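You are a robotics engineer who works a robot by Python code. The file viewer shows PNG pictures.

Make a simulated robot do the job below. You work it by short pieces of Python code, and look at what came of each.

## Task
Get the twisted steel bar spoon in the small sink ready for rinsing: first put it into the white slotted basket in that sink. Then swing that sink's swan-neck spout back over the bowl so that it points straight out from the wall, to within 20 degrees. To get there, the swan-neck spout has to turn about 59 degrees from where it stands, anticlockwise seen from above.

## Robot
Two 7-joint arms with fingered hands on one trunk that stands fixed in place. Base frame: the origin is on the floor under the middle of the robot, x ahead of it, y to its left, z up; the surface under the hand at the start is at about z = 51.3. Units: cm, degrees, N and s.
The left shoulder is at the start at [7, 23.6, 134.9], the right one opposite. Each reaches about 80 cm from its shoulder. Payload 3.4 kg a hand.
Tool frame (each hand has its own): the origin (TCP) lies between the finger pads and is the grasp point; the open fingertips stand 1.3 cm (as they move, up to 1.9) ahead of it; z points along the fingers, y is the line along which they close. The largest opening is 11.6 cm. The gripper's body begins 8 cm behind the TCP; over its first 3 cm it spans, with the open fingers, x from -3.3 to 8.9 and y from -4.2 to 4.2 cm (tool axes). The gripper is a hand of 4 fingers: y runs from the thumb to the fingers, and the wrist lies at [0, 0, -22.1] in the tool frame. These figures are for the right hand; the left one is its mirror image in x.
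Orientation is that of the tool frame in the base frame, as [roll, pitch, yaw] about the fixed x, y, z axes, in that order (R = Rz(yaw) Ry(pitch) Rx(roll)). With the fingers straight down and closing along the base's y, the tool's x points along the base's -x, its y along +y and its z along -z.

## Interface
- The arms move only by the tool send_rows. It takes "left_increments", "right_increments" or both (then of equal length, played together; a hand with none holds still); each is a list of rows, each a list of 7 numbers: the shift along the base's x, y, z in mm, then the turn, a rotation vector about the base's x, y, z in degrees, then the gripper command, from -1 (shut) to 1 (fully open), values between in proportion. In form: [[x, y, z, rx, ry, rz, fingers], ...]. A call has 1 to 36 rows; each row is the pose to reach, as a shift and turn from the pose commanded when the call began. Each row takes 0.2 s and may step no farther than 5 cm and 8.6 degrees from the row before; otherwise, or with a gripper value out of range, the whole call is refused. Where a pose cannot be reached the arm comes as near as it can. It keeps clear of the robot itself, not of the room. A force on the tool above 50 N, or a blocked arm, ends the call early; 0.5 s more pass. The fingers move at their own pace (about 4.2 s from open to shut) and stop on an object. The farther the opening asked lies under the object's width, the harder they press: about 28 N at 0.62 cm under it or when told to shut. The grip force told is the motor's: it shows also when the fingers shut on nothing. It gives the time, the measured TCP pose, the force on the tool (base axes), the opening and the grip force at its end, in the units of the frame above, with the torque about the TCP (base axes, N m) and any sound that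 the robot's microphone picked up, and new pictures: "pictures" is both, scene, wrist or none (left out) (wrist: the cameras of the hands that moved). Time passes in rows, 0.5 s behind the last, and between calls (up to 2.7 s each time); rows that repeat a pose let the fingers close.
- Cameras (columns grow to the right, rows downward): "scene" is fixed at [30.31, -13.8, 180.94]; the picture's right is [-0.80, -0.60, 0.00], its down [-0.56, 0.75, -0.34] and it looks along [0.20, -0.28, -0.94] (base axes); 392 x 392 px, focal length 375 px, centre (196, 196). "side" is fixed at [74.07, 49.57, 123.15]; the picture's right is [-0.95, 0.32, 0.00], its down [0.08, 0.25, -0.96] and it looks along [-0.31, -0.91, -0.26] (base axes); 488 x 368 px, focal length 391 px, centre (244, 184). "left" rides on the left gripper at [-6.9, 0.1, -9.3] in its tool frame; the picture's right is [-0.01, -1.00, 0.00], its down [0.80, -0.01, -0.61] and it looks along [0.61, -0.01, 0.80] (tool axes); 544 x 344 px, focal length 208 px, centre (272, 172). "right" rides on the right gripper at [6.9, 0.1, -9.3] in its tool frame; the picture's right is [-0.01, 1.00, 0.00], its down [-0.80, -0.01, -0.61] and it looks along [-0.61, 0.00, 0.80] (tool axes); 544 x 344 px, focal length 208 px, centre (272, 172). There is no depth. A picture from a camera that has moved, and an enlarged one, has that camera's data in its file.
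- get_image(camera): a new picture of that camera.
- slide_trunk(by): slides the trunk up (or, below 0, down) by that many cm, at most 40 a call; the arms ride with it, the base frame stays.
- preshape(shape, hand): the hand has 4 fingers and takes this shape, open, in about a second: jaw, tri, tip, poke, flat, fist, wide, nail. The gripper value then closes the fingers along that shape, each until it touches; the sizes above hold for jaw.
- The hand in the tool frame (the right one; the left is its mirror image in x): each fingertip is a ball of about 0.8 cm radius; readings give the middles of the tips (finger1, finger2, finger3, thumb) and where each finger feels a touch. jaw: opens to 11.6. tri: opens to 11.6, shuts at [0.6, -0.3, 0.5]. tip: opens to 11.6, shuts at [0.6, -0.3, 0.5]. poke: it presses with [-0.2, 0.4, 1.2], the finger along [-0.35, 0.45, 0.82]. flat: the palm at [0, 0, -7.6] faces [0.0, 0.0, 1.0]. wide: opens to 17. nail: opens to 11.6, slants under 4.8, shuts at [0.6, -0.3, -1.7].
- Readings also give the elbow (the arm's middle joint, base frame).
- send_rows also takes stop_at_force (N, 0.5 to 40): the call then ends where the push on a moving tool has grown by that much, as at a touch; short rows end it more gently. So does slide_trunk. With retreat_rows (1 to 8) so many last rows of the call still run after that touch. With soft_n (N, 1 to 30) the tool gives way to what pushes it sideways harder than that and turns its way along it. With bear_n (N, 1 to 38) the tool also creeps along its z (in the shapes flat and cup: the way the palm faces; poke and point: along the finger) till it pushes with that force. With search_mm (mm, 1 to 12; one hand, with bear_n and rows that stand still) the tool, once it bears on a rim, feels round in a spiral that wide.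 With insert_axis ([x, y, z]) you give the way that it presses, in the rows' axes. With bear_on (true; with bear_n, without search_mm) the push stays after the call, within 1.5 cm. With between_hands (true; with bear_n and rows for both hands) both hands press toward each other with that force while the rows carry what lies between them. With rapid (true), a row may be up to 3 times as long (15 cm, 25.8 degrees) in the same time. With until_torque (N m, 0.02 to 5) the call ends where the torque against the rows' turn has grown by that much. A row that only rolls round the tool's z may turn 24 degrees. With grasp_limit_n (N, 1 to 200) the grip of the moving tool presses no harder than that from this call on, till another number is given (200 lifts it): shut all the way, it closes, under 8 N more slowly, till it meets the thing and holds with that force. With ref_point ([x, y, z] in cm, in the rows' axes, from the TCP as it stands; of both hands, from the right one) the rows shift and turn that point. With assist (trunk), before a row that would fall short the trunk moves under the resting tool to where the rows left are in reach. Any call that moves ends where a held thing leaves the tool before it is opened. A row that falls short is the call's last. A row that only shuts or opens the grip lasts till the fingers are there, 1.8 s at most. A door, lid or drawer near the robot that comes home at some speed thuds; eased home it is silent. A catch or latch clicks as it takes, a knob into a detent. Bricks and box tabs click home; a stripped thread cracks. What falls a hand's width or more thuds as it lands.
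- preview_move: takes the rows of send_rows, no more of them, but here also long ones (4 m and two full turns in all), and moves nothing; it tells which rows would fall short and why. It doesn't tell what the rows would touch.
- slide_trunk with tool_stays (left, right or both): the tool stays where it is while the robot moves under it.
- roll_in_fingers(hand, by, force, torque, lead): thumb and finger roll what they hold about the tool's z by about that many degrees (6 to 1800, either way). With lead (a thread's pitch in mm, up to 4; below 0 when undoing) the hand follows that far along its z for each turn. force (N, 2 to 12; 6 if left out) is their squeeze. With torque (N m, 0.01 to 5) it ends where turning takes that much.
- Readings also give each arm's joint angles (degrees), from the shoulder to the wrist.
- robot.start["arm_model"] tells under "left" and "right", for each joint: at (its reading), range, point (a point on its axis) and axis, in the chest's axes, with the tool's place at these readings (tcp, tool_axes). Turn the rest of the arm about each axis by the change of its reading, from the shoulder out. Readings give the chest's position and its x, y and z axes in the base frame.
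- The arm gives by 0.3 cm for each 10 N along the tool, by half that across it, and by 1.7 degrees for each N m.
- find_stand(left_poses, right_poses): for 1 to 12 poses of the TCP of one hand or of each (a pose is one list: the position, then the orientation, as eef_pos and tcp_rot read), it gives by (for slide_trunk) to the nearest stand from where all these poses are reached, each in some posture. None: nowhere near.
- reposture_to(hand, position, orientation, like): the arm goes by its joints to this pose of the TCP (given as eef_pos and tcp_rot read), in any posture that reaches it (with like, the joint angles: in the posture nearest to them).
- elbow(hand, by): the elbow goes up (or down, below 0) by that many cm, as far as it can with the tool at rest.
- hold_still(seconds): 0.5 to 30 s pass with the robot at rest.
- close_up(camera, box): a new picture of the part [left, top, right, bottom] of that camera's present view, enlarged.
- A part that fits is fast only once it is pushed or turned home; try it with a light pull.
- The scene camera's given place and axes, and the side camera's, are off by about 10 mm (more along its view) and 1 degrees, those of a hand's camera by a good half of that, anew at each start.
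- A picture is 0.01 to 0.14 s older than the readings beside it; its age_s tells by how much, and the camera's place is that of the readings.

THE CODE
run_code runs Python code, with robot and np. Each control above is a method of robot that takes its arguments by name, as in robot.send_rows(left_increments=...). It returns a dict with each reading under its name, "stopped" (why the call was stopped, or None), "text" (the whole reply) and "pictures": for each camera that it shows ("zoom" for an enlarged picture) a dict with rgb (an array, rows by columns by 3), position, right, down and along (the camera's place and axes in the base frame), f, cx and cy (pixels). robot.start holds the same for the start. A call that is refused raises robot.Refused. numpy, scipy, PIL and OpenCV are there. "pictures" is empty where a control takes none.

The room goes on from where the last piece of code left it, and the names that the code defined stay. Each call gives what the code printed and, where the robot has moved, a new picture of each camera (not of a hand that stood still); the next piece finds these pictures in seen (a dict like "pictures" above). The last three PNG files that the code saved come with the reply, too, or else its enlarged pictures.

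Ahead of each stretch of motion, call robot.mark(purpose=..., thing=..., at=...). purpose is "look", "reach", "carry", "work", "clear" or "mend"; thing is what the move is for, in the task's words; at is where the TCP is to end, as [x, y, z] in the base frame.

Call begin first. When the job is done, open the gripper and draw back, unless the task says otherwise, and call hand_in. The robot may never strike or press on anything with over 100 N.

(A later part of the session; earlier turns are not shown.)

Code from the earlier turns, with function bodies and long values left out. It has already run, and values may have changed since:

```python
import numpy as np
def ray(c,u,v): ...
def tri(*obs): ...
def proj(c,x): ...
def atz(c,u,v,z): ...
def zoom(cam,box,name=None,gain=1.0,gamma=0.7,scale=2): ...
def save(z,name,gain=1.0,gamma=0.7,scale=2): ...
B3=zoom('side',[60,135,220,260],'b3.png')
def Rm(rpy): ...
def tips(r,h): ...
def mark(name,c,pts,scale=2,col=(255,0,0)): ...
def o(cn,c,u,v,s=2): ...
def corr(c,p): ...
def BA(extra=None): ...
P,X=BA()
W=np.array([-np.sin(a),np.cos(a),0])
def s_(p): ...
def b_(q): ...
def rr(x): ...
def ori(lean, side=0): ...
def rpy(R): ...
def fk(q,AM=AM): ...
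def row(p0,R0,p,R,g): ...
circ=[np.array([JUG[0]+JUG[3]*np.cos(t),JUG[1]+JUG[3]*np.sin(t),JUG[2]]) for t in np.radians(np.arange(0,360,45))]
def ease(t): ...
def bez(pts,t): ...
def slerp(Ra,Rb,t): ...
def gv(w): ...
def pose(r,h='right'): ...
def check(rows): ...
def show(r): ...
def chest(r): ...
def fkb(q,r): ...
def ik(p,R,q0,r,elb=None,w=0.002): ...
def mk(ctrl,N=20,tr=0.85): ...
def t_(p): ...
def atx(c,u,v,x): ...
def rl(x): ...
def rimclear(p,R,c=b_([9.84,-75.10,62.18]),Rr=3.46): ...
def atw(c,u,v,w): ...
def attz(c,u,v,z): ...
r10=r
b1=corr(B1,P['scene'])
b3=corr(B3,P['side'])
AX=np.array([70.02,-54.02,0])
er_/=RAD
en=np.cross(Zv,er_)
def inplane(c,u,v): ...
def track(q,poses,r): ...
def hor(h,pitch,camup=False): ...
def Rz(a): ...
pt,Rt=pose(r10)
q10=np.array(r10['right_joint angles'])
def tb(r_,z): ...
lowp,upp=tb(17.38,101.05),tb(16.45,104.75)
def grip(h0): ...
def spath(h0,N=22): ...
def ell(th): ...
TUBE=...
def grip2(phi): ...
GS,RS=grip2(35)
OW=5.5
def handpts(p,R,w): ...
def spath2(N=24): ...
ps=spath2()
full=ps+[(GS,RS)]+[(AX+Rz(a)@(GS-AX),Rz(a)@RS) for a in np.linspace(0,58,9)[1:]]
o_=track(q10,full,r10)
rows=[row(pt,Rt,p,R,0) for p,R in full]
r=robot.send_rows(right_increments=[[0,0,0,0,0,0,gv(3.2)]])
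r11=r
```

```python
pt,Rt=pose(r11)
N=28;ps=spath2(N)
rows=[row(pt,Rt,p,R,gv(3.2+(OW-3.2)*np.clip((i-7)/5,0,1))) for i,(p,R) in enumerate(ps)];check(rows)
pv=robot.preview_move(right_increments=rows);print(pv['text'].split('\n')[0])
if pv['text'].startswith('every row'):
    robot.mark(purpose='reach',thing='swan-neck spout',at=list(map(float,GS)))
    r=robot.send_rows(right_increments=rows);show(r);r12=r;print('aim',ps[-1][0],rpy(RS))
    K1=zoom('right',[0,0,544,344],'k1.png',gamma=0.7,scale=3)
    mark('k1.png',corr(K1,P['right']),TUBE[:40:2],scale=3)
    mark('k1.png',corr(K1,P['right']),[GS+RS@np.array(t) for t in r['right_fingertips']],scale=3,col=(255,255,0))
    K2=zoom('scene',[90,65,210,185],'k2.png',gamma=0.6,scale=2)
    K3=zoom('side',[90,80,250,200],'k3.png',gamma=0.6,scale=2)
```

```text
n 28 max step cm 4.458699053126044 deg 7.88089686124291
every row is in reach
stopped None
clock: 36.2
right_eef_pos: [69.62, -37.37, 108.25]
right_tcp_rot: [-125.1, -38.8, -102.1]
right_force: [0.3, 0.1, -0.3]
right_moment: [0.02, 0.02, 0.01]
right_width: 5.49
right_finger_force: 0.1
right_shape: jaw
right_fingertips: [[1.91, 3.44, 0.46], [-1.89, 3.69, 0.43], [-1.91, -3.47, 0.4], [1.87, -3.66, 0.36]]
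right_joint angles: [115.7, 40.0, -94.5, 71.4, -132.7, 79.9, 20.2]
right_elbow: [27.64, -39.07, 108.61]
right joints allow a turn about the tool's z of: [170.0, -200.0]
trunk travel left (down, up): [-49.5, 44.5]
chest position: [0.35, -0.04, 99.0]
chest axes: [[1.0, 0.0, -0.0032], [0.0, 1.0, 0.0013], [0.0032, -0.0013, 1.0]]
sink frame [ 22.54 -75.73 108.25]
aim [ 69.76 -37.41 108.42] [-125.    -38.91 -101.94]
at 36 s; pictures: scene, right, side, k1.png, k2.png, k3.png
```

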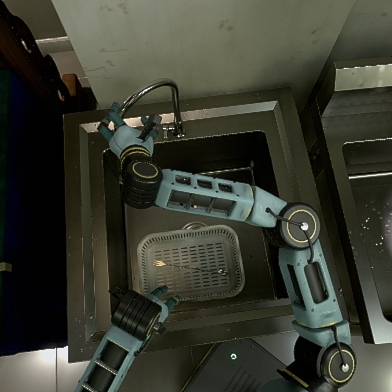

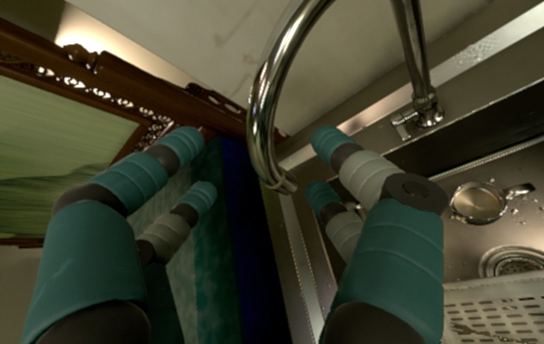

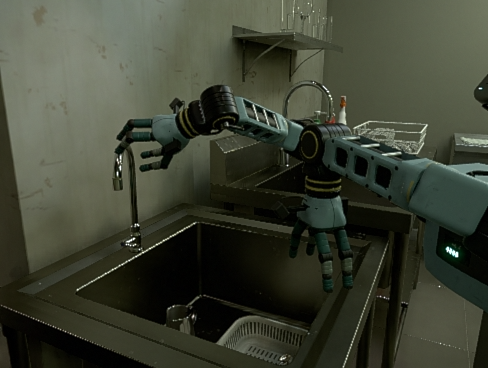

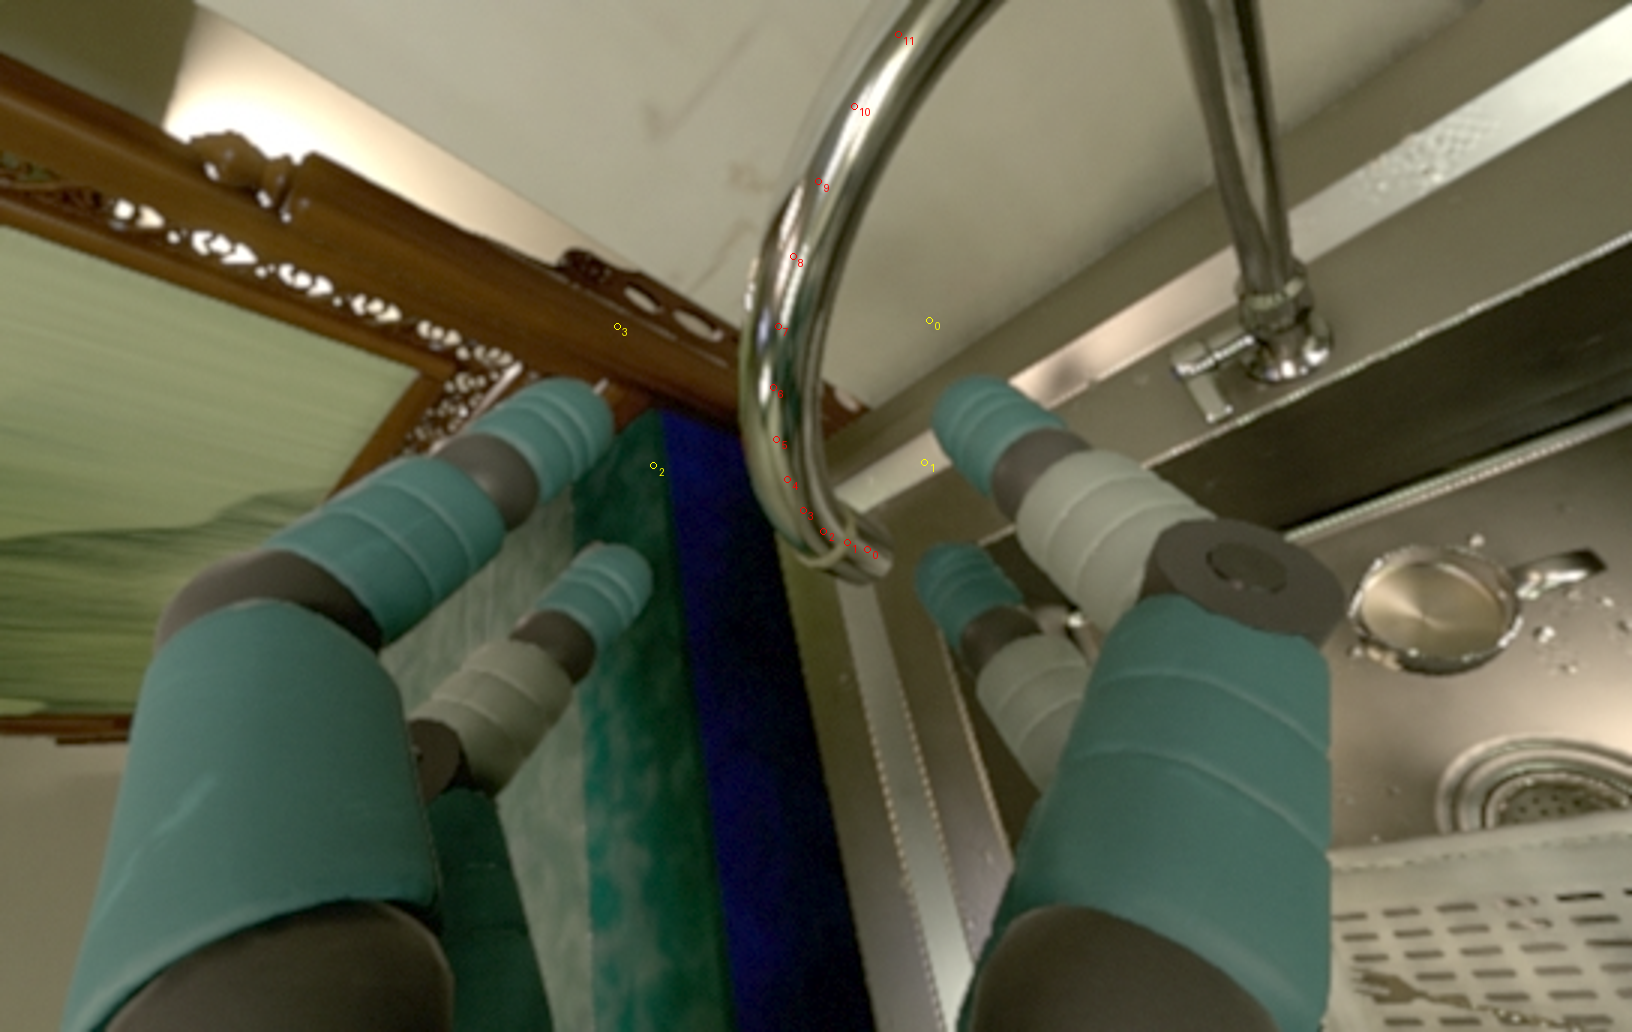

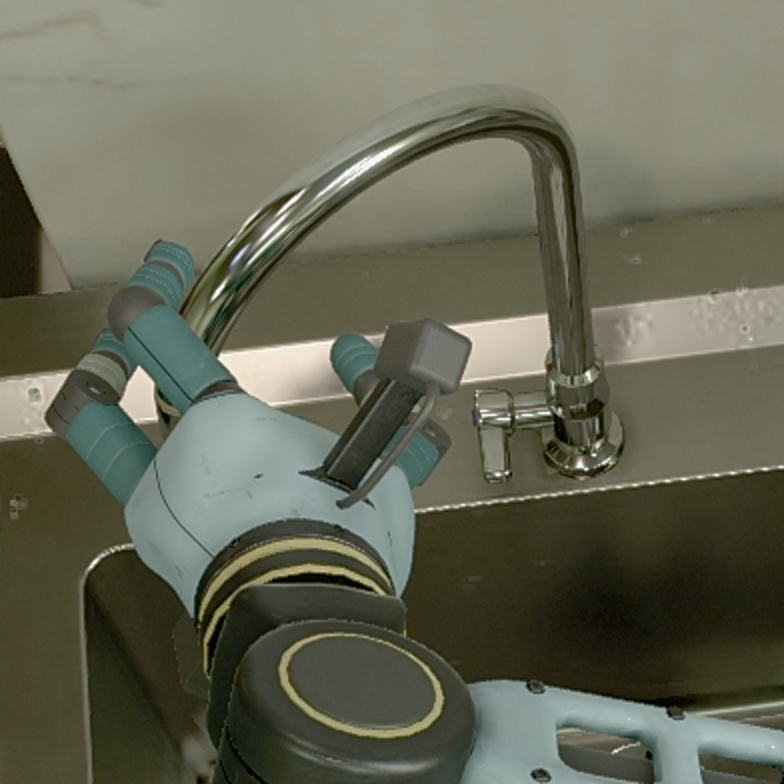

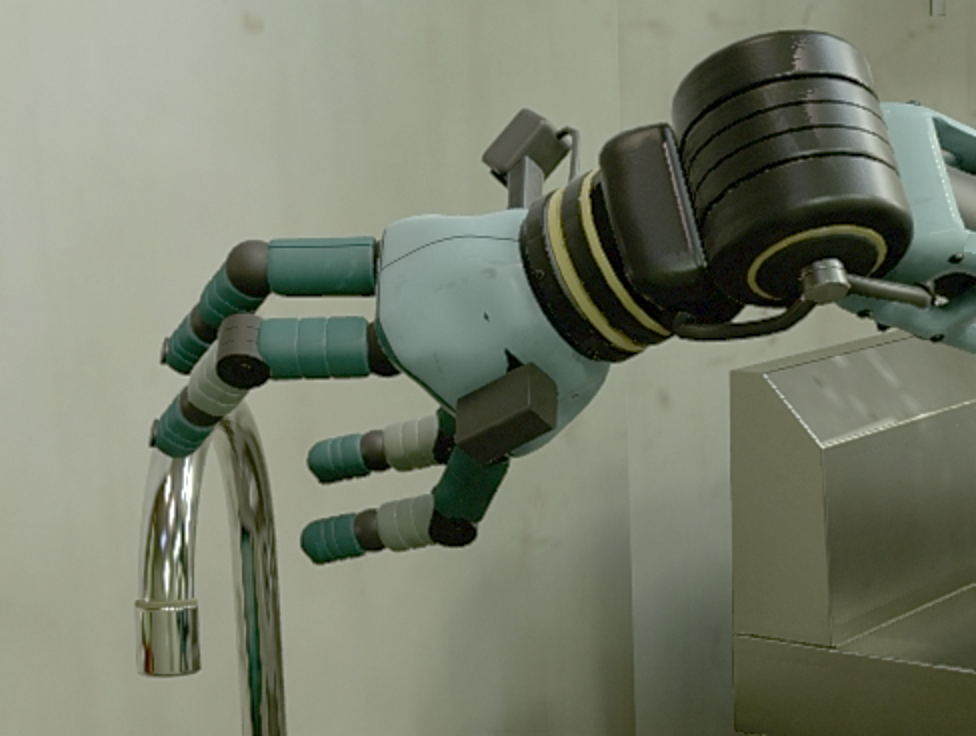

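```python
pt,Rt=pose(r12)
GS2=GS+0.15*RS[:,1]+0.1*RS[:,2]
N=6
rows=[row(pt,Rt,pt+(GS2-pt)*ease(i/N),slerp(Rt,RS,i/N),gv(w)) for i,w in zip(range(1,N+1),(5.5,5.5,5.1,4.7,4.3,3.9))]
rows.append(rows[-1][:6]+[gv(1.0)])
robot.mark(purpose='reach',thing='swan-neck spout',at=list(map(float,GS2)))
r=robot.send_rows(right_increments=rows,grasp_limit_n=15);show(r);r13=r;print(GS2)
K1=zoom('right',[0,0,544,344],'k1.png',gamma=0.7,scale=2)
K3=zoom('side',[90,100,210,200],'k3.png',gamma=0.6,scale=2)
```

```text
stopped None
clock: 38.8
right_eef_pos: [73.11, -40.07, 106.43]
right_tcp_rot: [-125.0, -38.8, -101.9]
right_force: [-0.6, -2.9, 0.1]
right_moment: [0.08, -0.03, -0.05]
right_width: 1.98
right_finger_force: 14.8
right_shape: jaw
right_fingertips: [[1.86, 1.59, 0.44], [-1.87, 1.49, 0.25], [-1.91, -1.29, 0.31], [1.79, -1.35, 0.12]]
right_touch: [[2.01, 1.15, 0.18], [-2.11, 1.02, 0.08], [-1.82, -0.84, 0.02], [1.78, -0.81, 0.01]]
right_joint angles: [112.2, 36.9, -94.9, 60.6, -133.3, 72.0, 16.8]
right_elbow: [28.8, -37.77, 107.69]
right joints allow a turn about the tool's z of: [170.0, -190.0]
trunk travel left (down, up): [-49.5, 44.5]
chest position: [0.3, -0.33, 98.86]
chest axes: [[1.0, -0.0003, -0.004], [0.0003, 1.0, 0.0024], [0.004, -0.0024, 1.0]]
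sink frame [ 23.08 -80.11 106.43]
[ 73.01 -39.87 106.27]
at 39 s; pictures: scene, right, side, k1.png, k3.png
```

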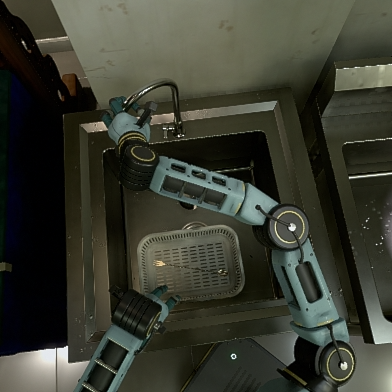

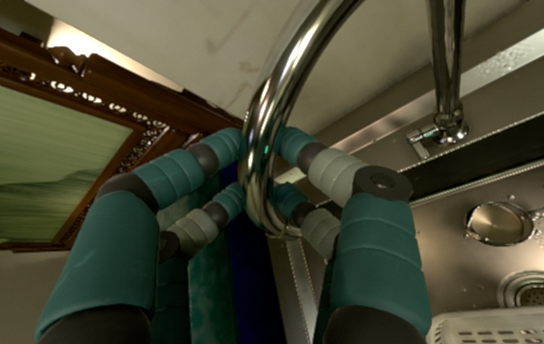

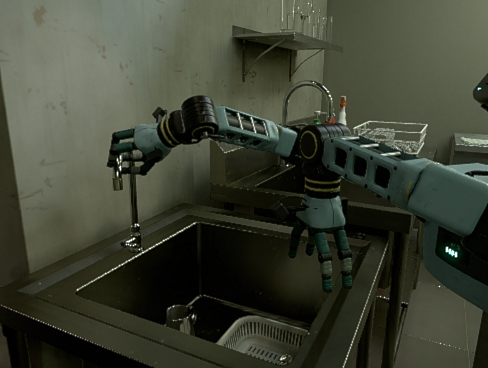

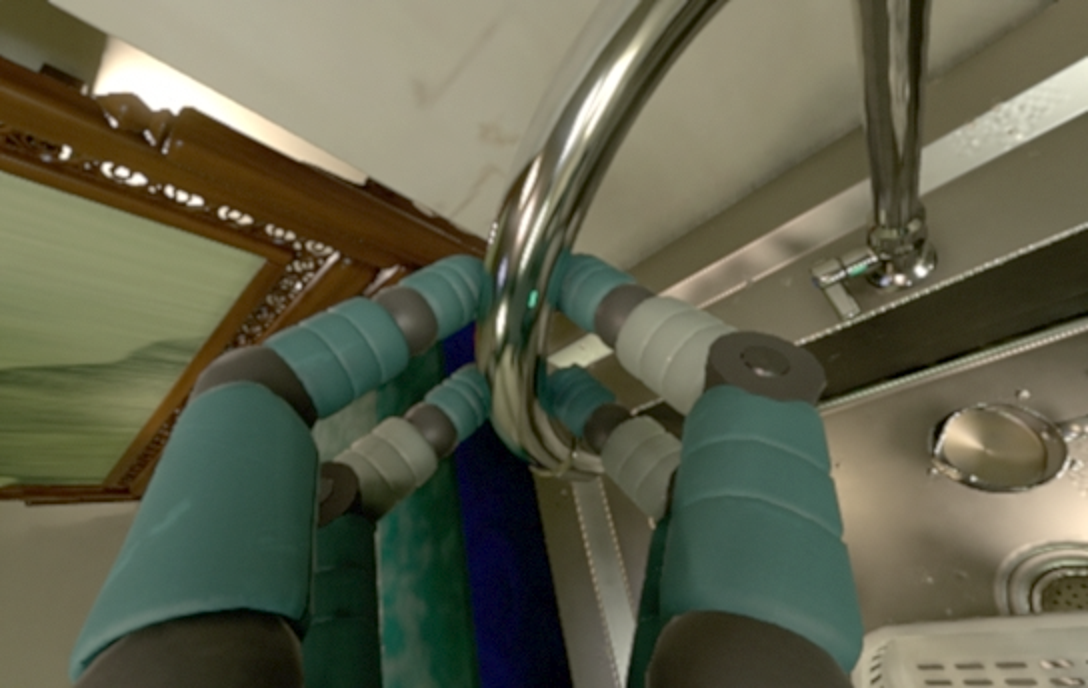

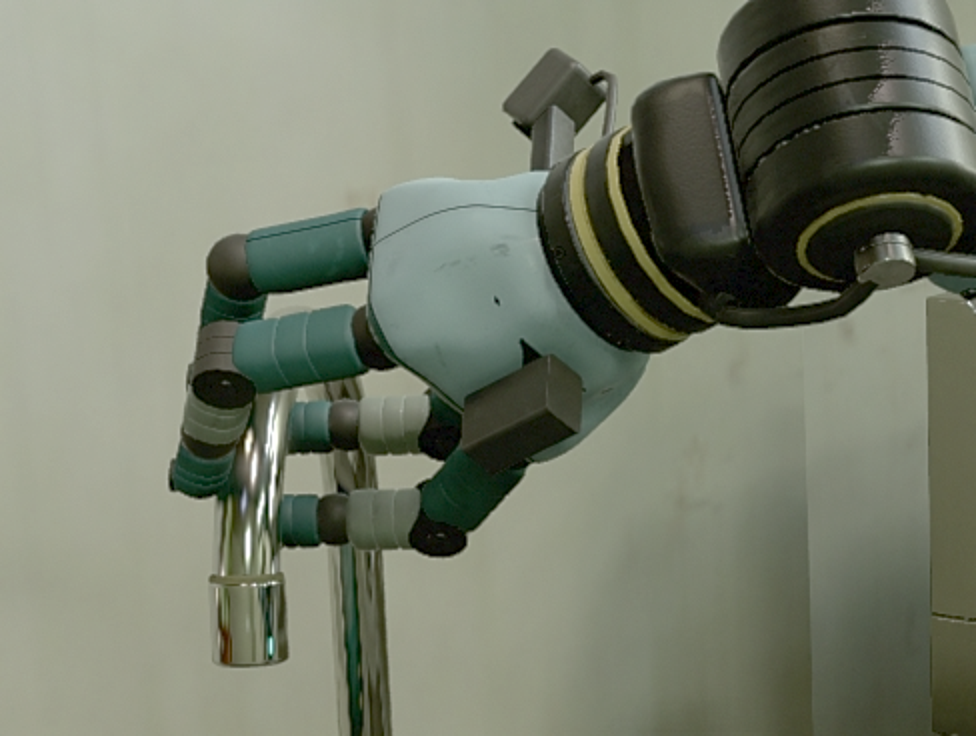

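```python
pt,Rt=pose(r13)
AX2=np.array([70.0,-54.12,0]);N=18
rows=[row(pt,Rt,AX2+Rz(a)@(pt-AX2),Rz(a)@Rt,gv(1.0)) for a in [58.5*ease(i/N) for i in range(1,N+1)]];check(rows)
pv=robot.preview_move(right_increments=rows);print(pv['text'].split('\n')[0])
if pv['text'].startswith('every row'):
    END=AX2+Rz(58.5)@(pt-AX2)
    robot.mark(purpose='work',thing='swan-neck spout',at=list(map(float,END)))
    r=robot.send_rows(right_increments=rows,stop_at_force=20);show(r);r14=r;print(END)
    K1=zoom('right',[0,0,544,344],'k1.png',gamma=0.7,scale=2)
    K2=zoom('scene',[130,65,250,185],'k2.png',gamma=0.6,scale=2)
    K3=zoom('side',[100,120,260,260],'k3.png',gamma=0.6,scale=2)
```

```text
n 18 max step cm 1.2189743356129363 deg 4.855295893119759
every row is in reach
stopped None
clock: 45.5
right_eef_pos: [59.66, -43.98, 106.32]
right_tcp_rot: [-124.8, -38.4, -43.8]
right_force: [1.5, -0.9, -0.1]
right_moment: [0.02, 0.04, 0.01]
right_width: 2.0
right_finger_force: 15.0
right_shape: jaw
right_fingertips: [[1.97, 1.56, 0.35], [-1.87, 1.49, 0.25], [-1.91, -1.29, 0.31], [1.79, -1.35, 0.12]]
right_touch: [[1.97, 1.02, 0.06], [-2.16, 0.99, 0.09], [-1.85, -0.77, -0.02], [1.81, -0.84, 0.03]]
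right_joint angles: [108.5, 79.4, -79.7, 82.4, -69.6, 58.1, -64.5]
right_elbow: [14.0, -50.14, 101.97]
right joints allow a turn about the tool's z of: [240.0, -100.0]
trunk travel left (down, up): [-49.5, 44.5]
chest position: [0.27, -0.37, 98.87]
chest axes: [[1.0, 0.0, -0.0037], [0.0, 1.0, 0.0028], [0.0037, -0.0028, 1.0]]
sink frame [ 10.83 -73.32 106.32]
[ 59.65 -44.13 106.43]
at 45 s; pictures: scene, right, side, k1.png, k2.png, k3.png
```

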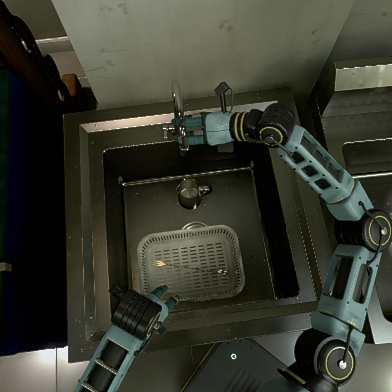

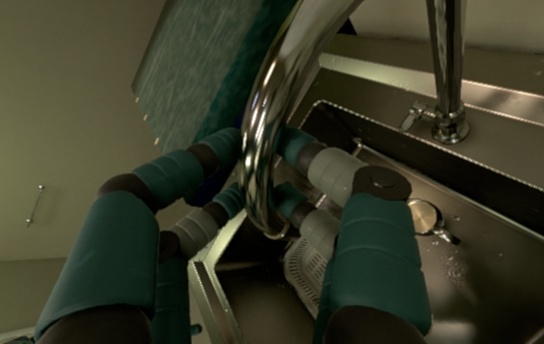

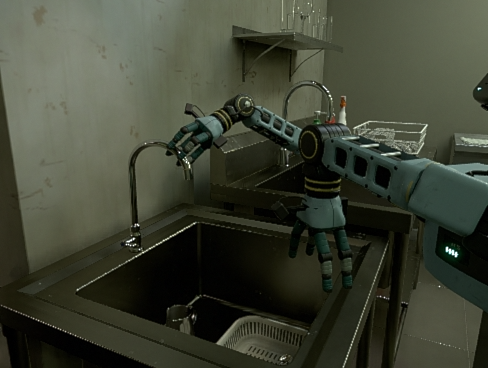

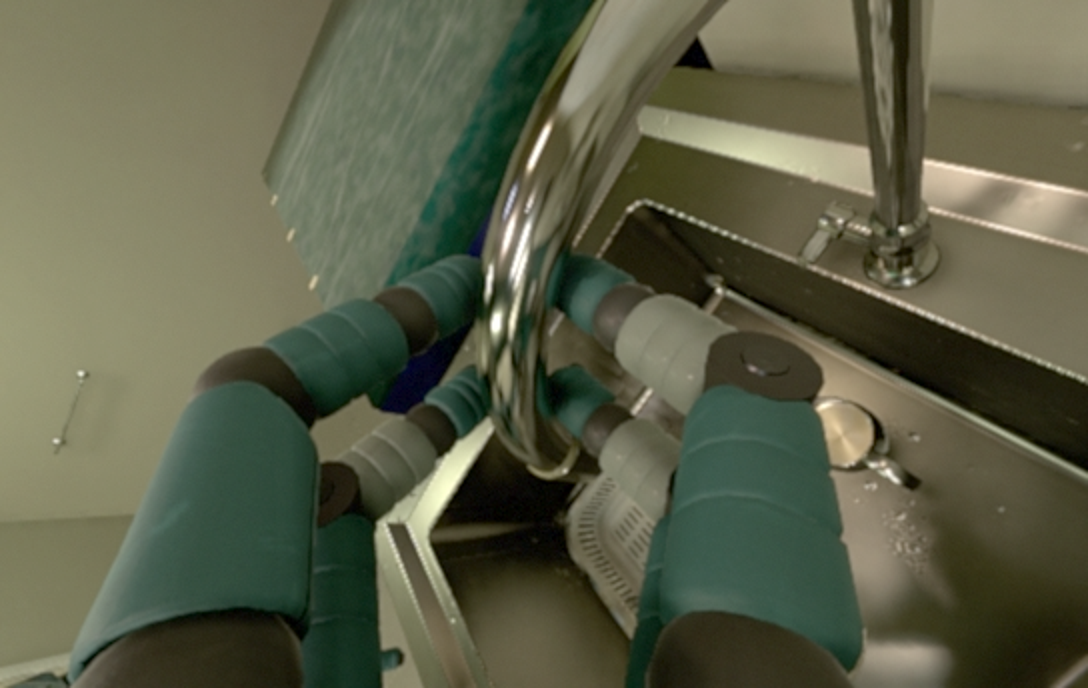

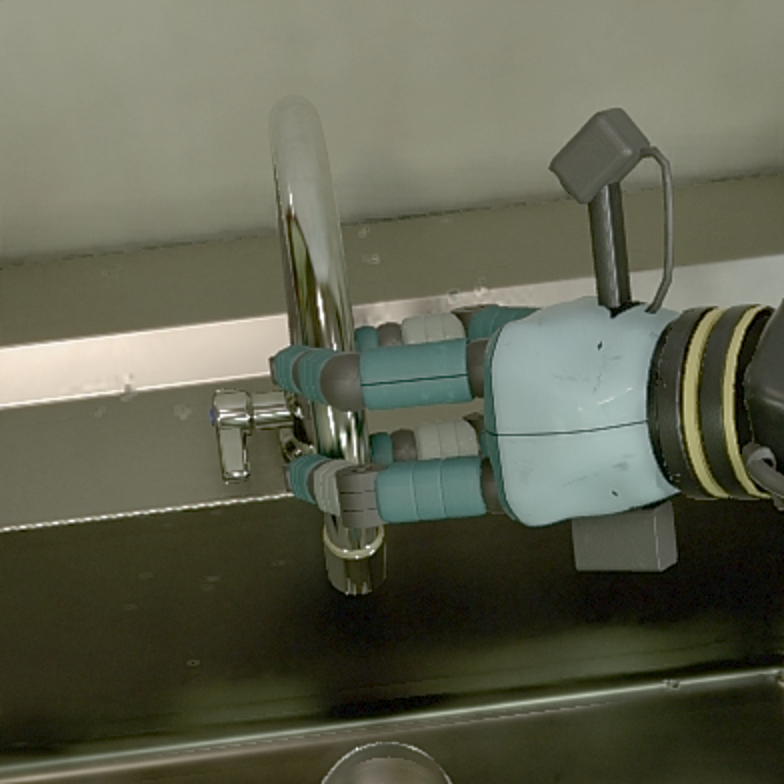

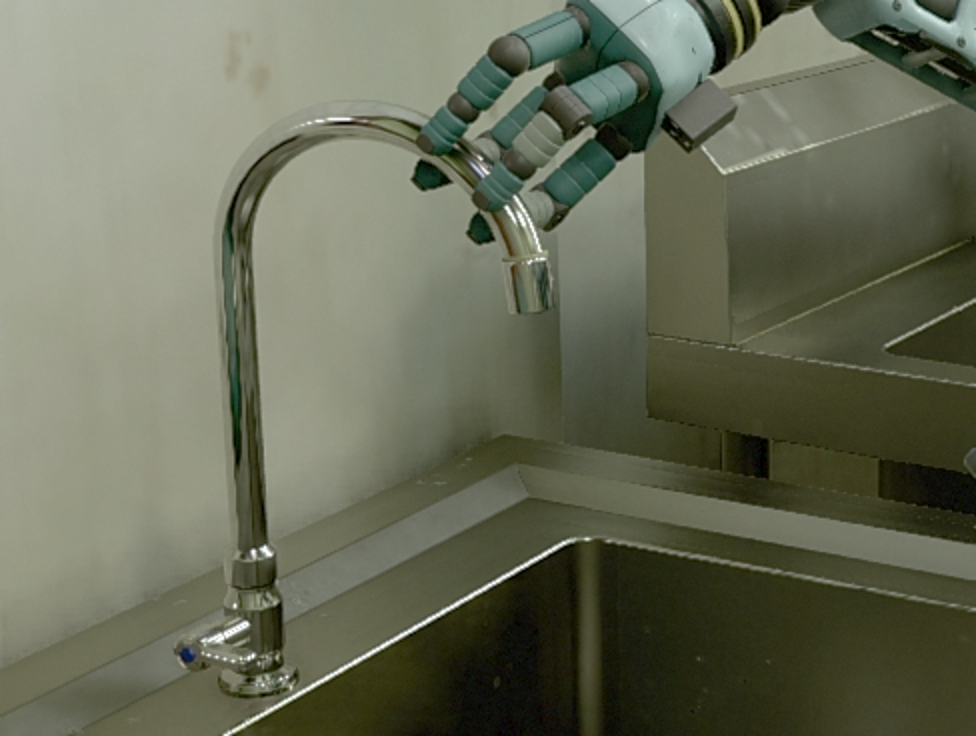

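```python
pt,Rt=pose(r14)
OUT=pt-14*Rt[:,2]+5*W+[0,0,1]
N=10
ps=[(bez([pt,pt-9*Rt[:,2],OUT],ease(i/N)),Rt) for i in range(1,N+1)]
o_=track(np.array(r14['right_joint angles']),ps,r14);elb=s_(fkb(o_[-1][0],r14)[0][3]);print('elbow',elb)
rows=[[0,0,0,0,0,0,gv(4.5)]]+[row(pt,Rt,p,R,gv(4.5+0.5*(i+1))) for i,(p,R) in enumerate(ps)];check(rows)
pv=robot.preview_move(right_increments=rows);print(pv['text'].split('\n')[0])
if pv['text'].startswith('every row') and elb[2]>98:
    robot.mark(purpose='clear',thing='swan-neck spout',at=list(map(float,OUT)))
    r=robot.send_rows(right_increments=rows);show(r);r15=r
    K1=zoom('scene',[115,160,265,310],'k1.png',gamma=0.7,scale=2)
    mark('k1.png',corr(K1,P['scene']),circ+[X[n] for n in ('sBL','sBR','sFR','sFL')])
    K2=zoom('scene',[130,65,250,185],'k2.png',gamma=0.6,scale=2)
    K3=zoom('side',[100,120,260,260],'k3.png',gamma=0.6,scale=2)
```

```text
elbow [-31.43 -41.04  99.99]
n 11 max step cm 2.4994267906107317 deg 0.0
every row is in reach
stopped None
clock: 49.0
right_eef_pos: [44.55, -45.2, 113.57]
right_tcp_rot: [-124.6, -38.7, -43.8]
right_force: [-0.2, 0.2, -0.3]
right_moment: [0.02, 0.02, -0.01]
right_width: 9.51
right_finger_force: 0.0
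right_shape: jaw
right_fingertips: [[1.97, 5.49, 0.5], [-1.92, 5.5, 0.53], [-1.84, -5.55, 0.48], [1.88, -5.44, 0.51]]
right_joint angles: [116.5, 95.0, -65.9, 97.0, -67.7, 78.6, -56.7]
right_elbow: [6.88, -51.16, 99.98]
right joints allow a turn about the tool's z of: [230.0, -110.0]
trunk travel left (down, up): [-49.5, 44.5]
chest position: [0.26, -0.25, 98.95]
chest axes: [[1.0, 0.0, -0.0021], [0.0, 1.0, 0.002], [0.0021, -0.002, 1.0]]
sink frame [ -0.68 -63.46 113.57]
at 49 s; pictures: scene, right, side, k1.png, k2.png, k3.png
```

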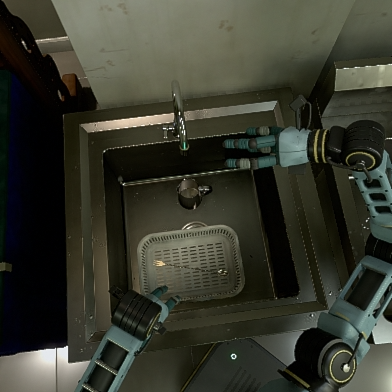

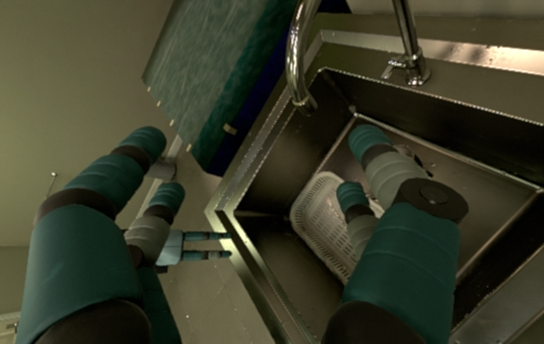

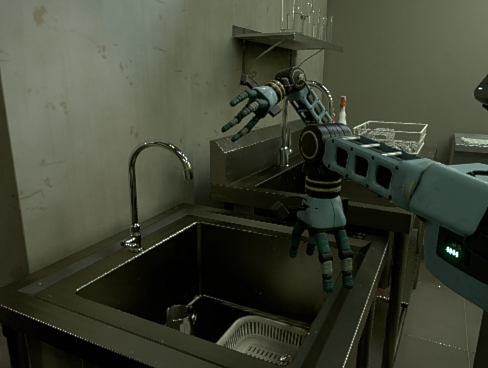

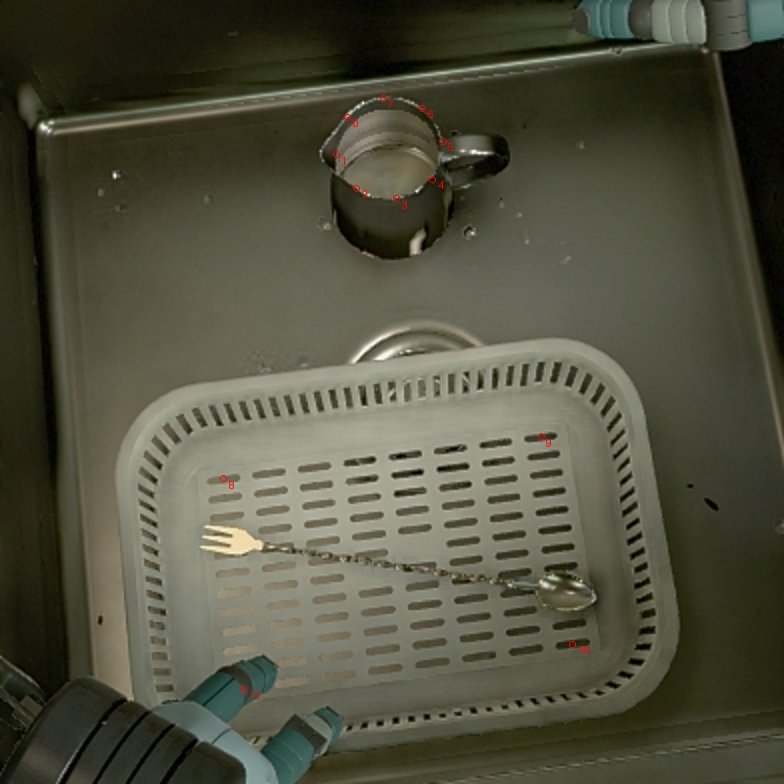

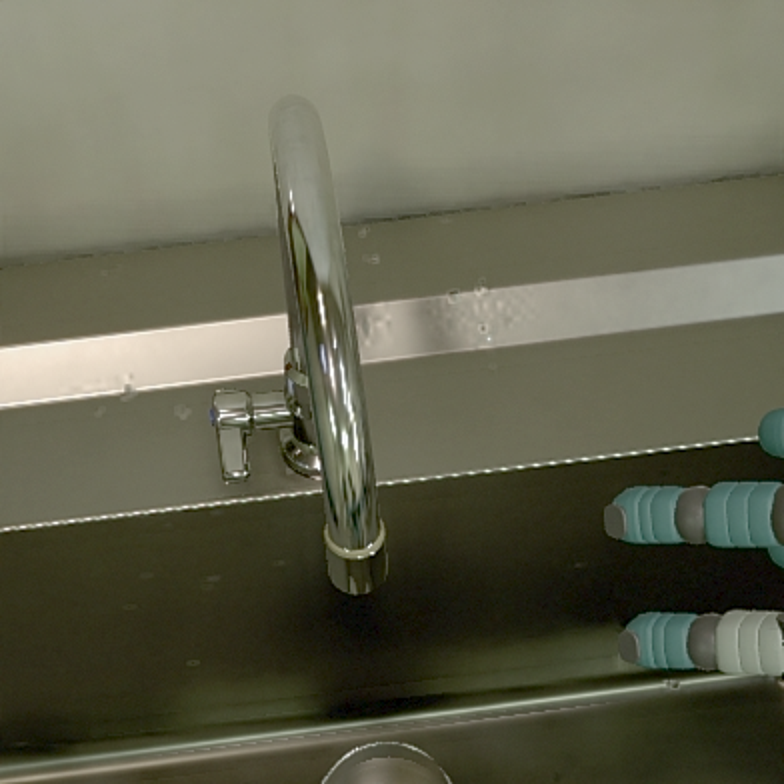

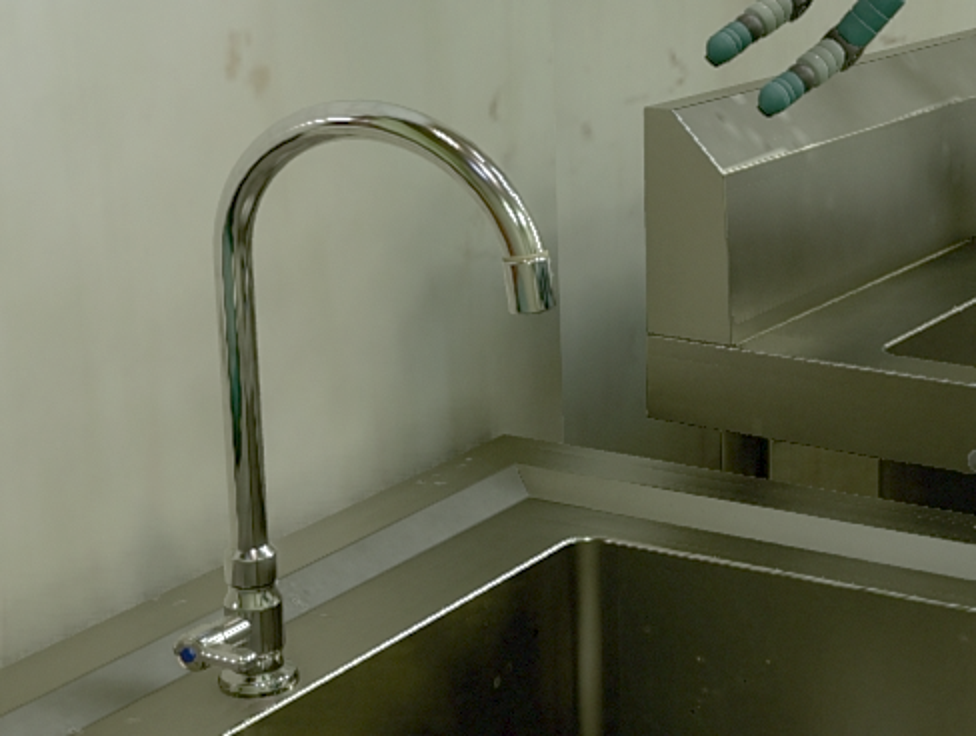

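```python
x,e=tri((corr(K2,P['scene']),355/2,535/2),(corr(K3,P['side']),526/2,256/2))
w=x-X['collar'];ang=np.degrees(np.arctan2(w[1],w[0]));print(x,e,'radius',np.hypot(*w[:2]),'angle',ang,'off straight out',ang-135.2,'turned',ang-78.1)
```

```text
[ 57.44 -42.14 102.75] [0.05, 0.05] radius 17.3507247628836 angle 136.35500387913413 off straight out 1.1550038791341422 turned 58.25500387913414
at 49 s; pictures: none, as the robot has not moved
```

Request:
hand_in()

```text
Handed in.
```

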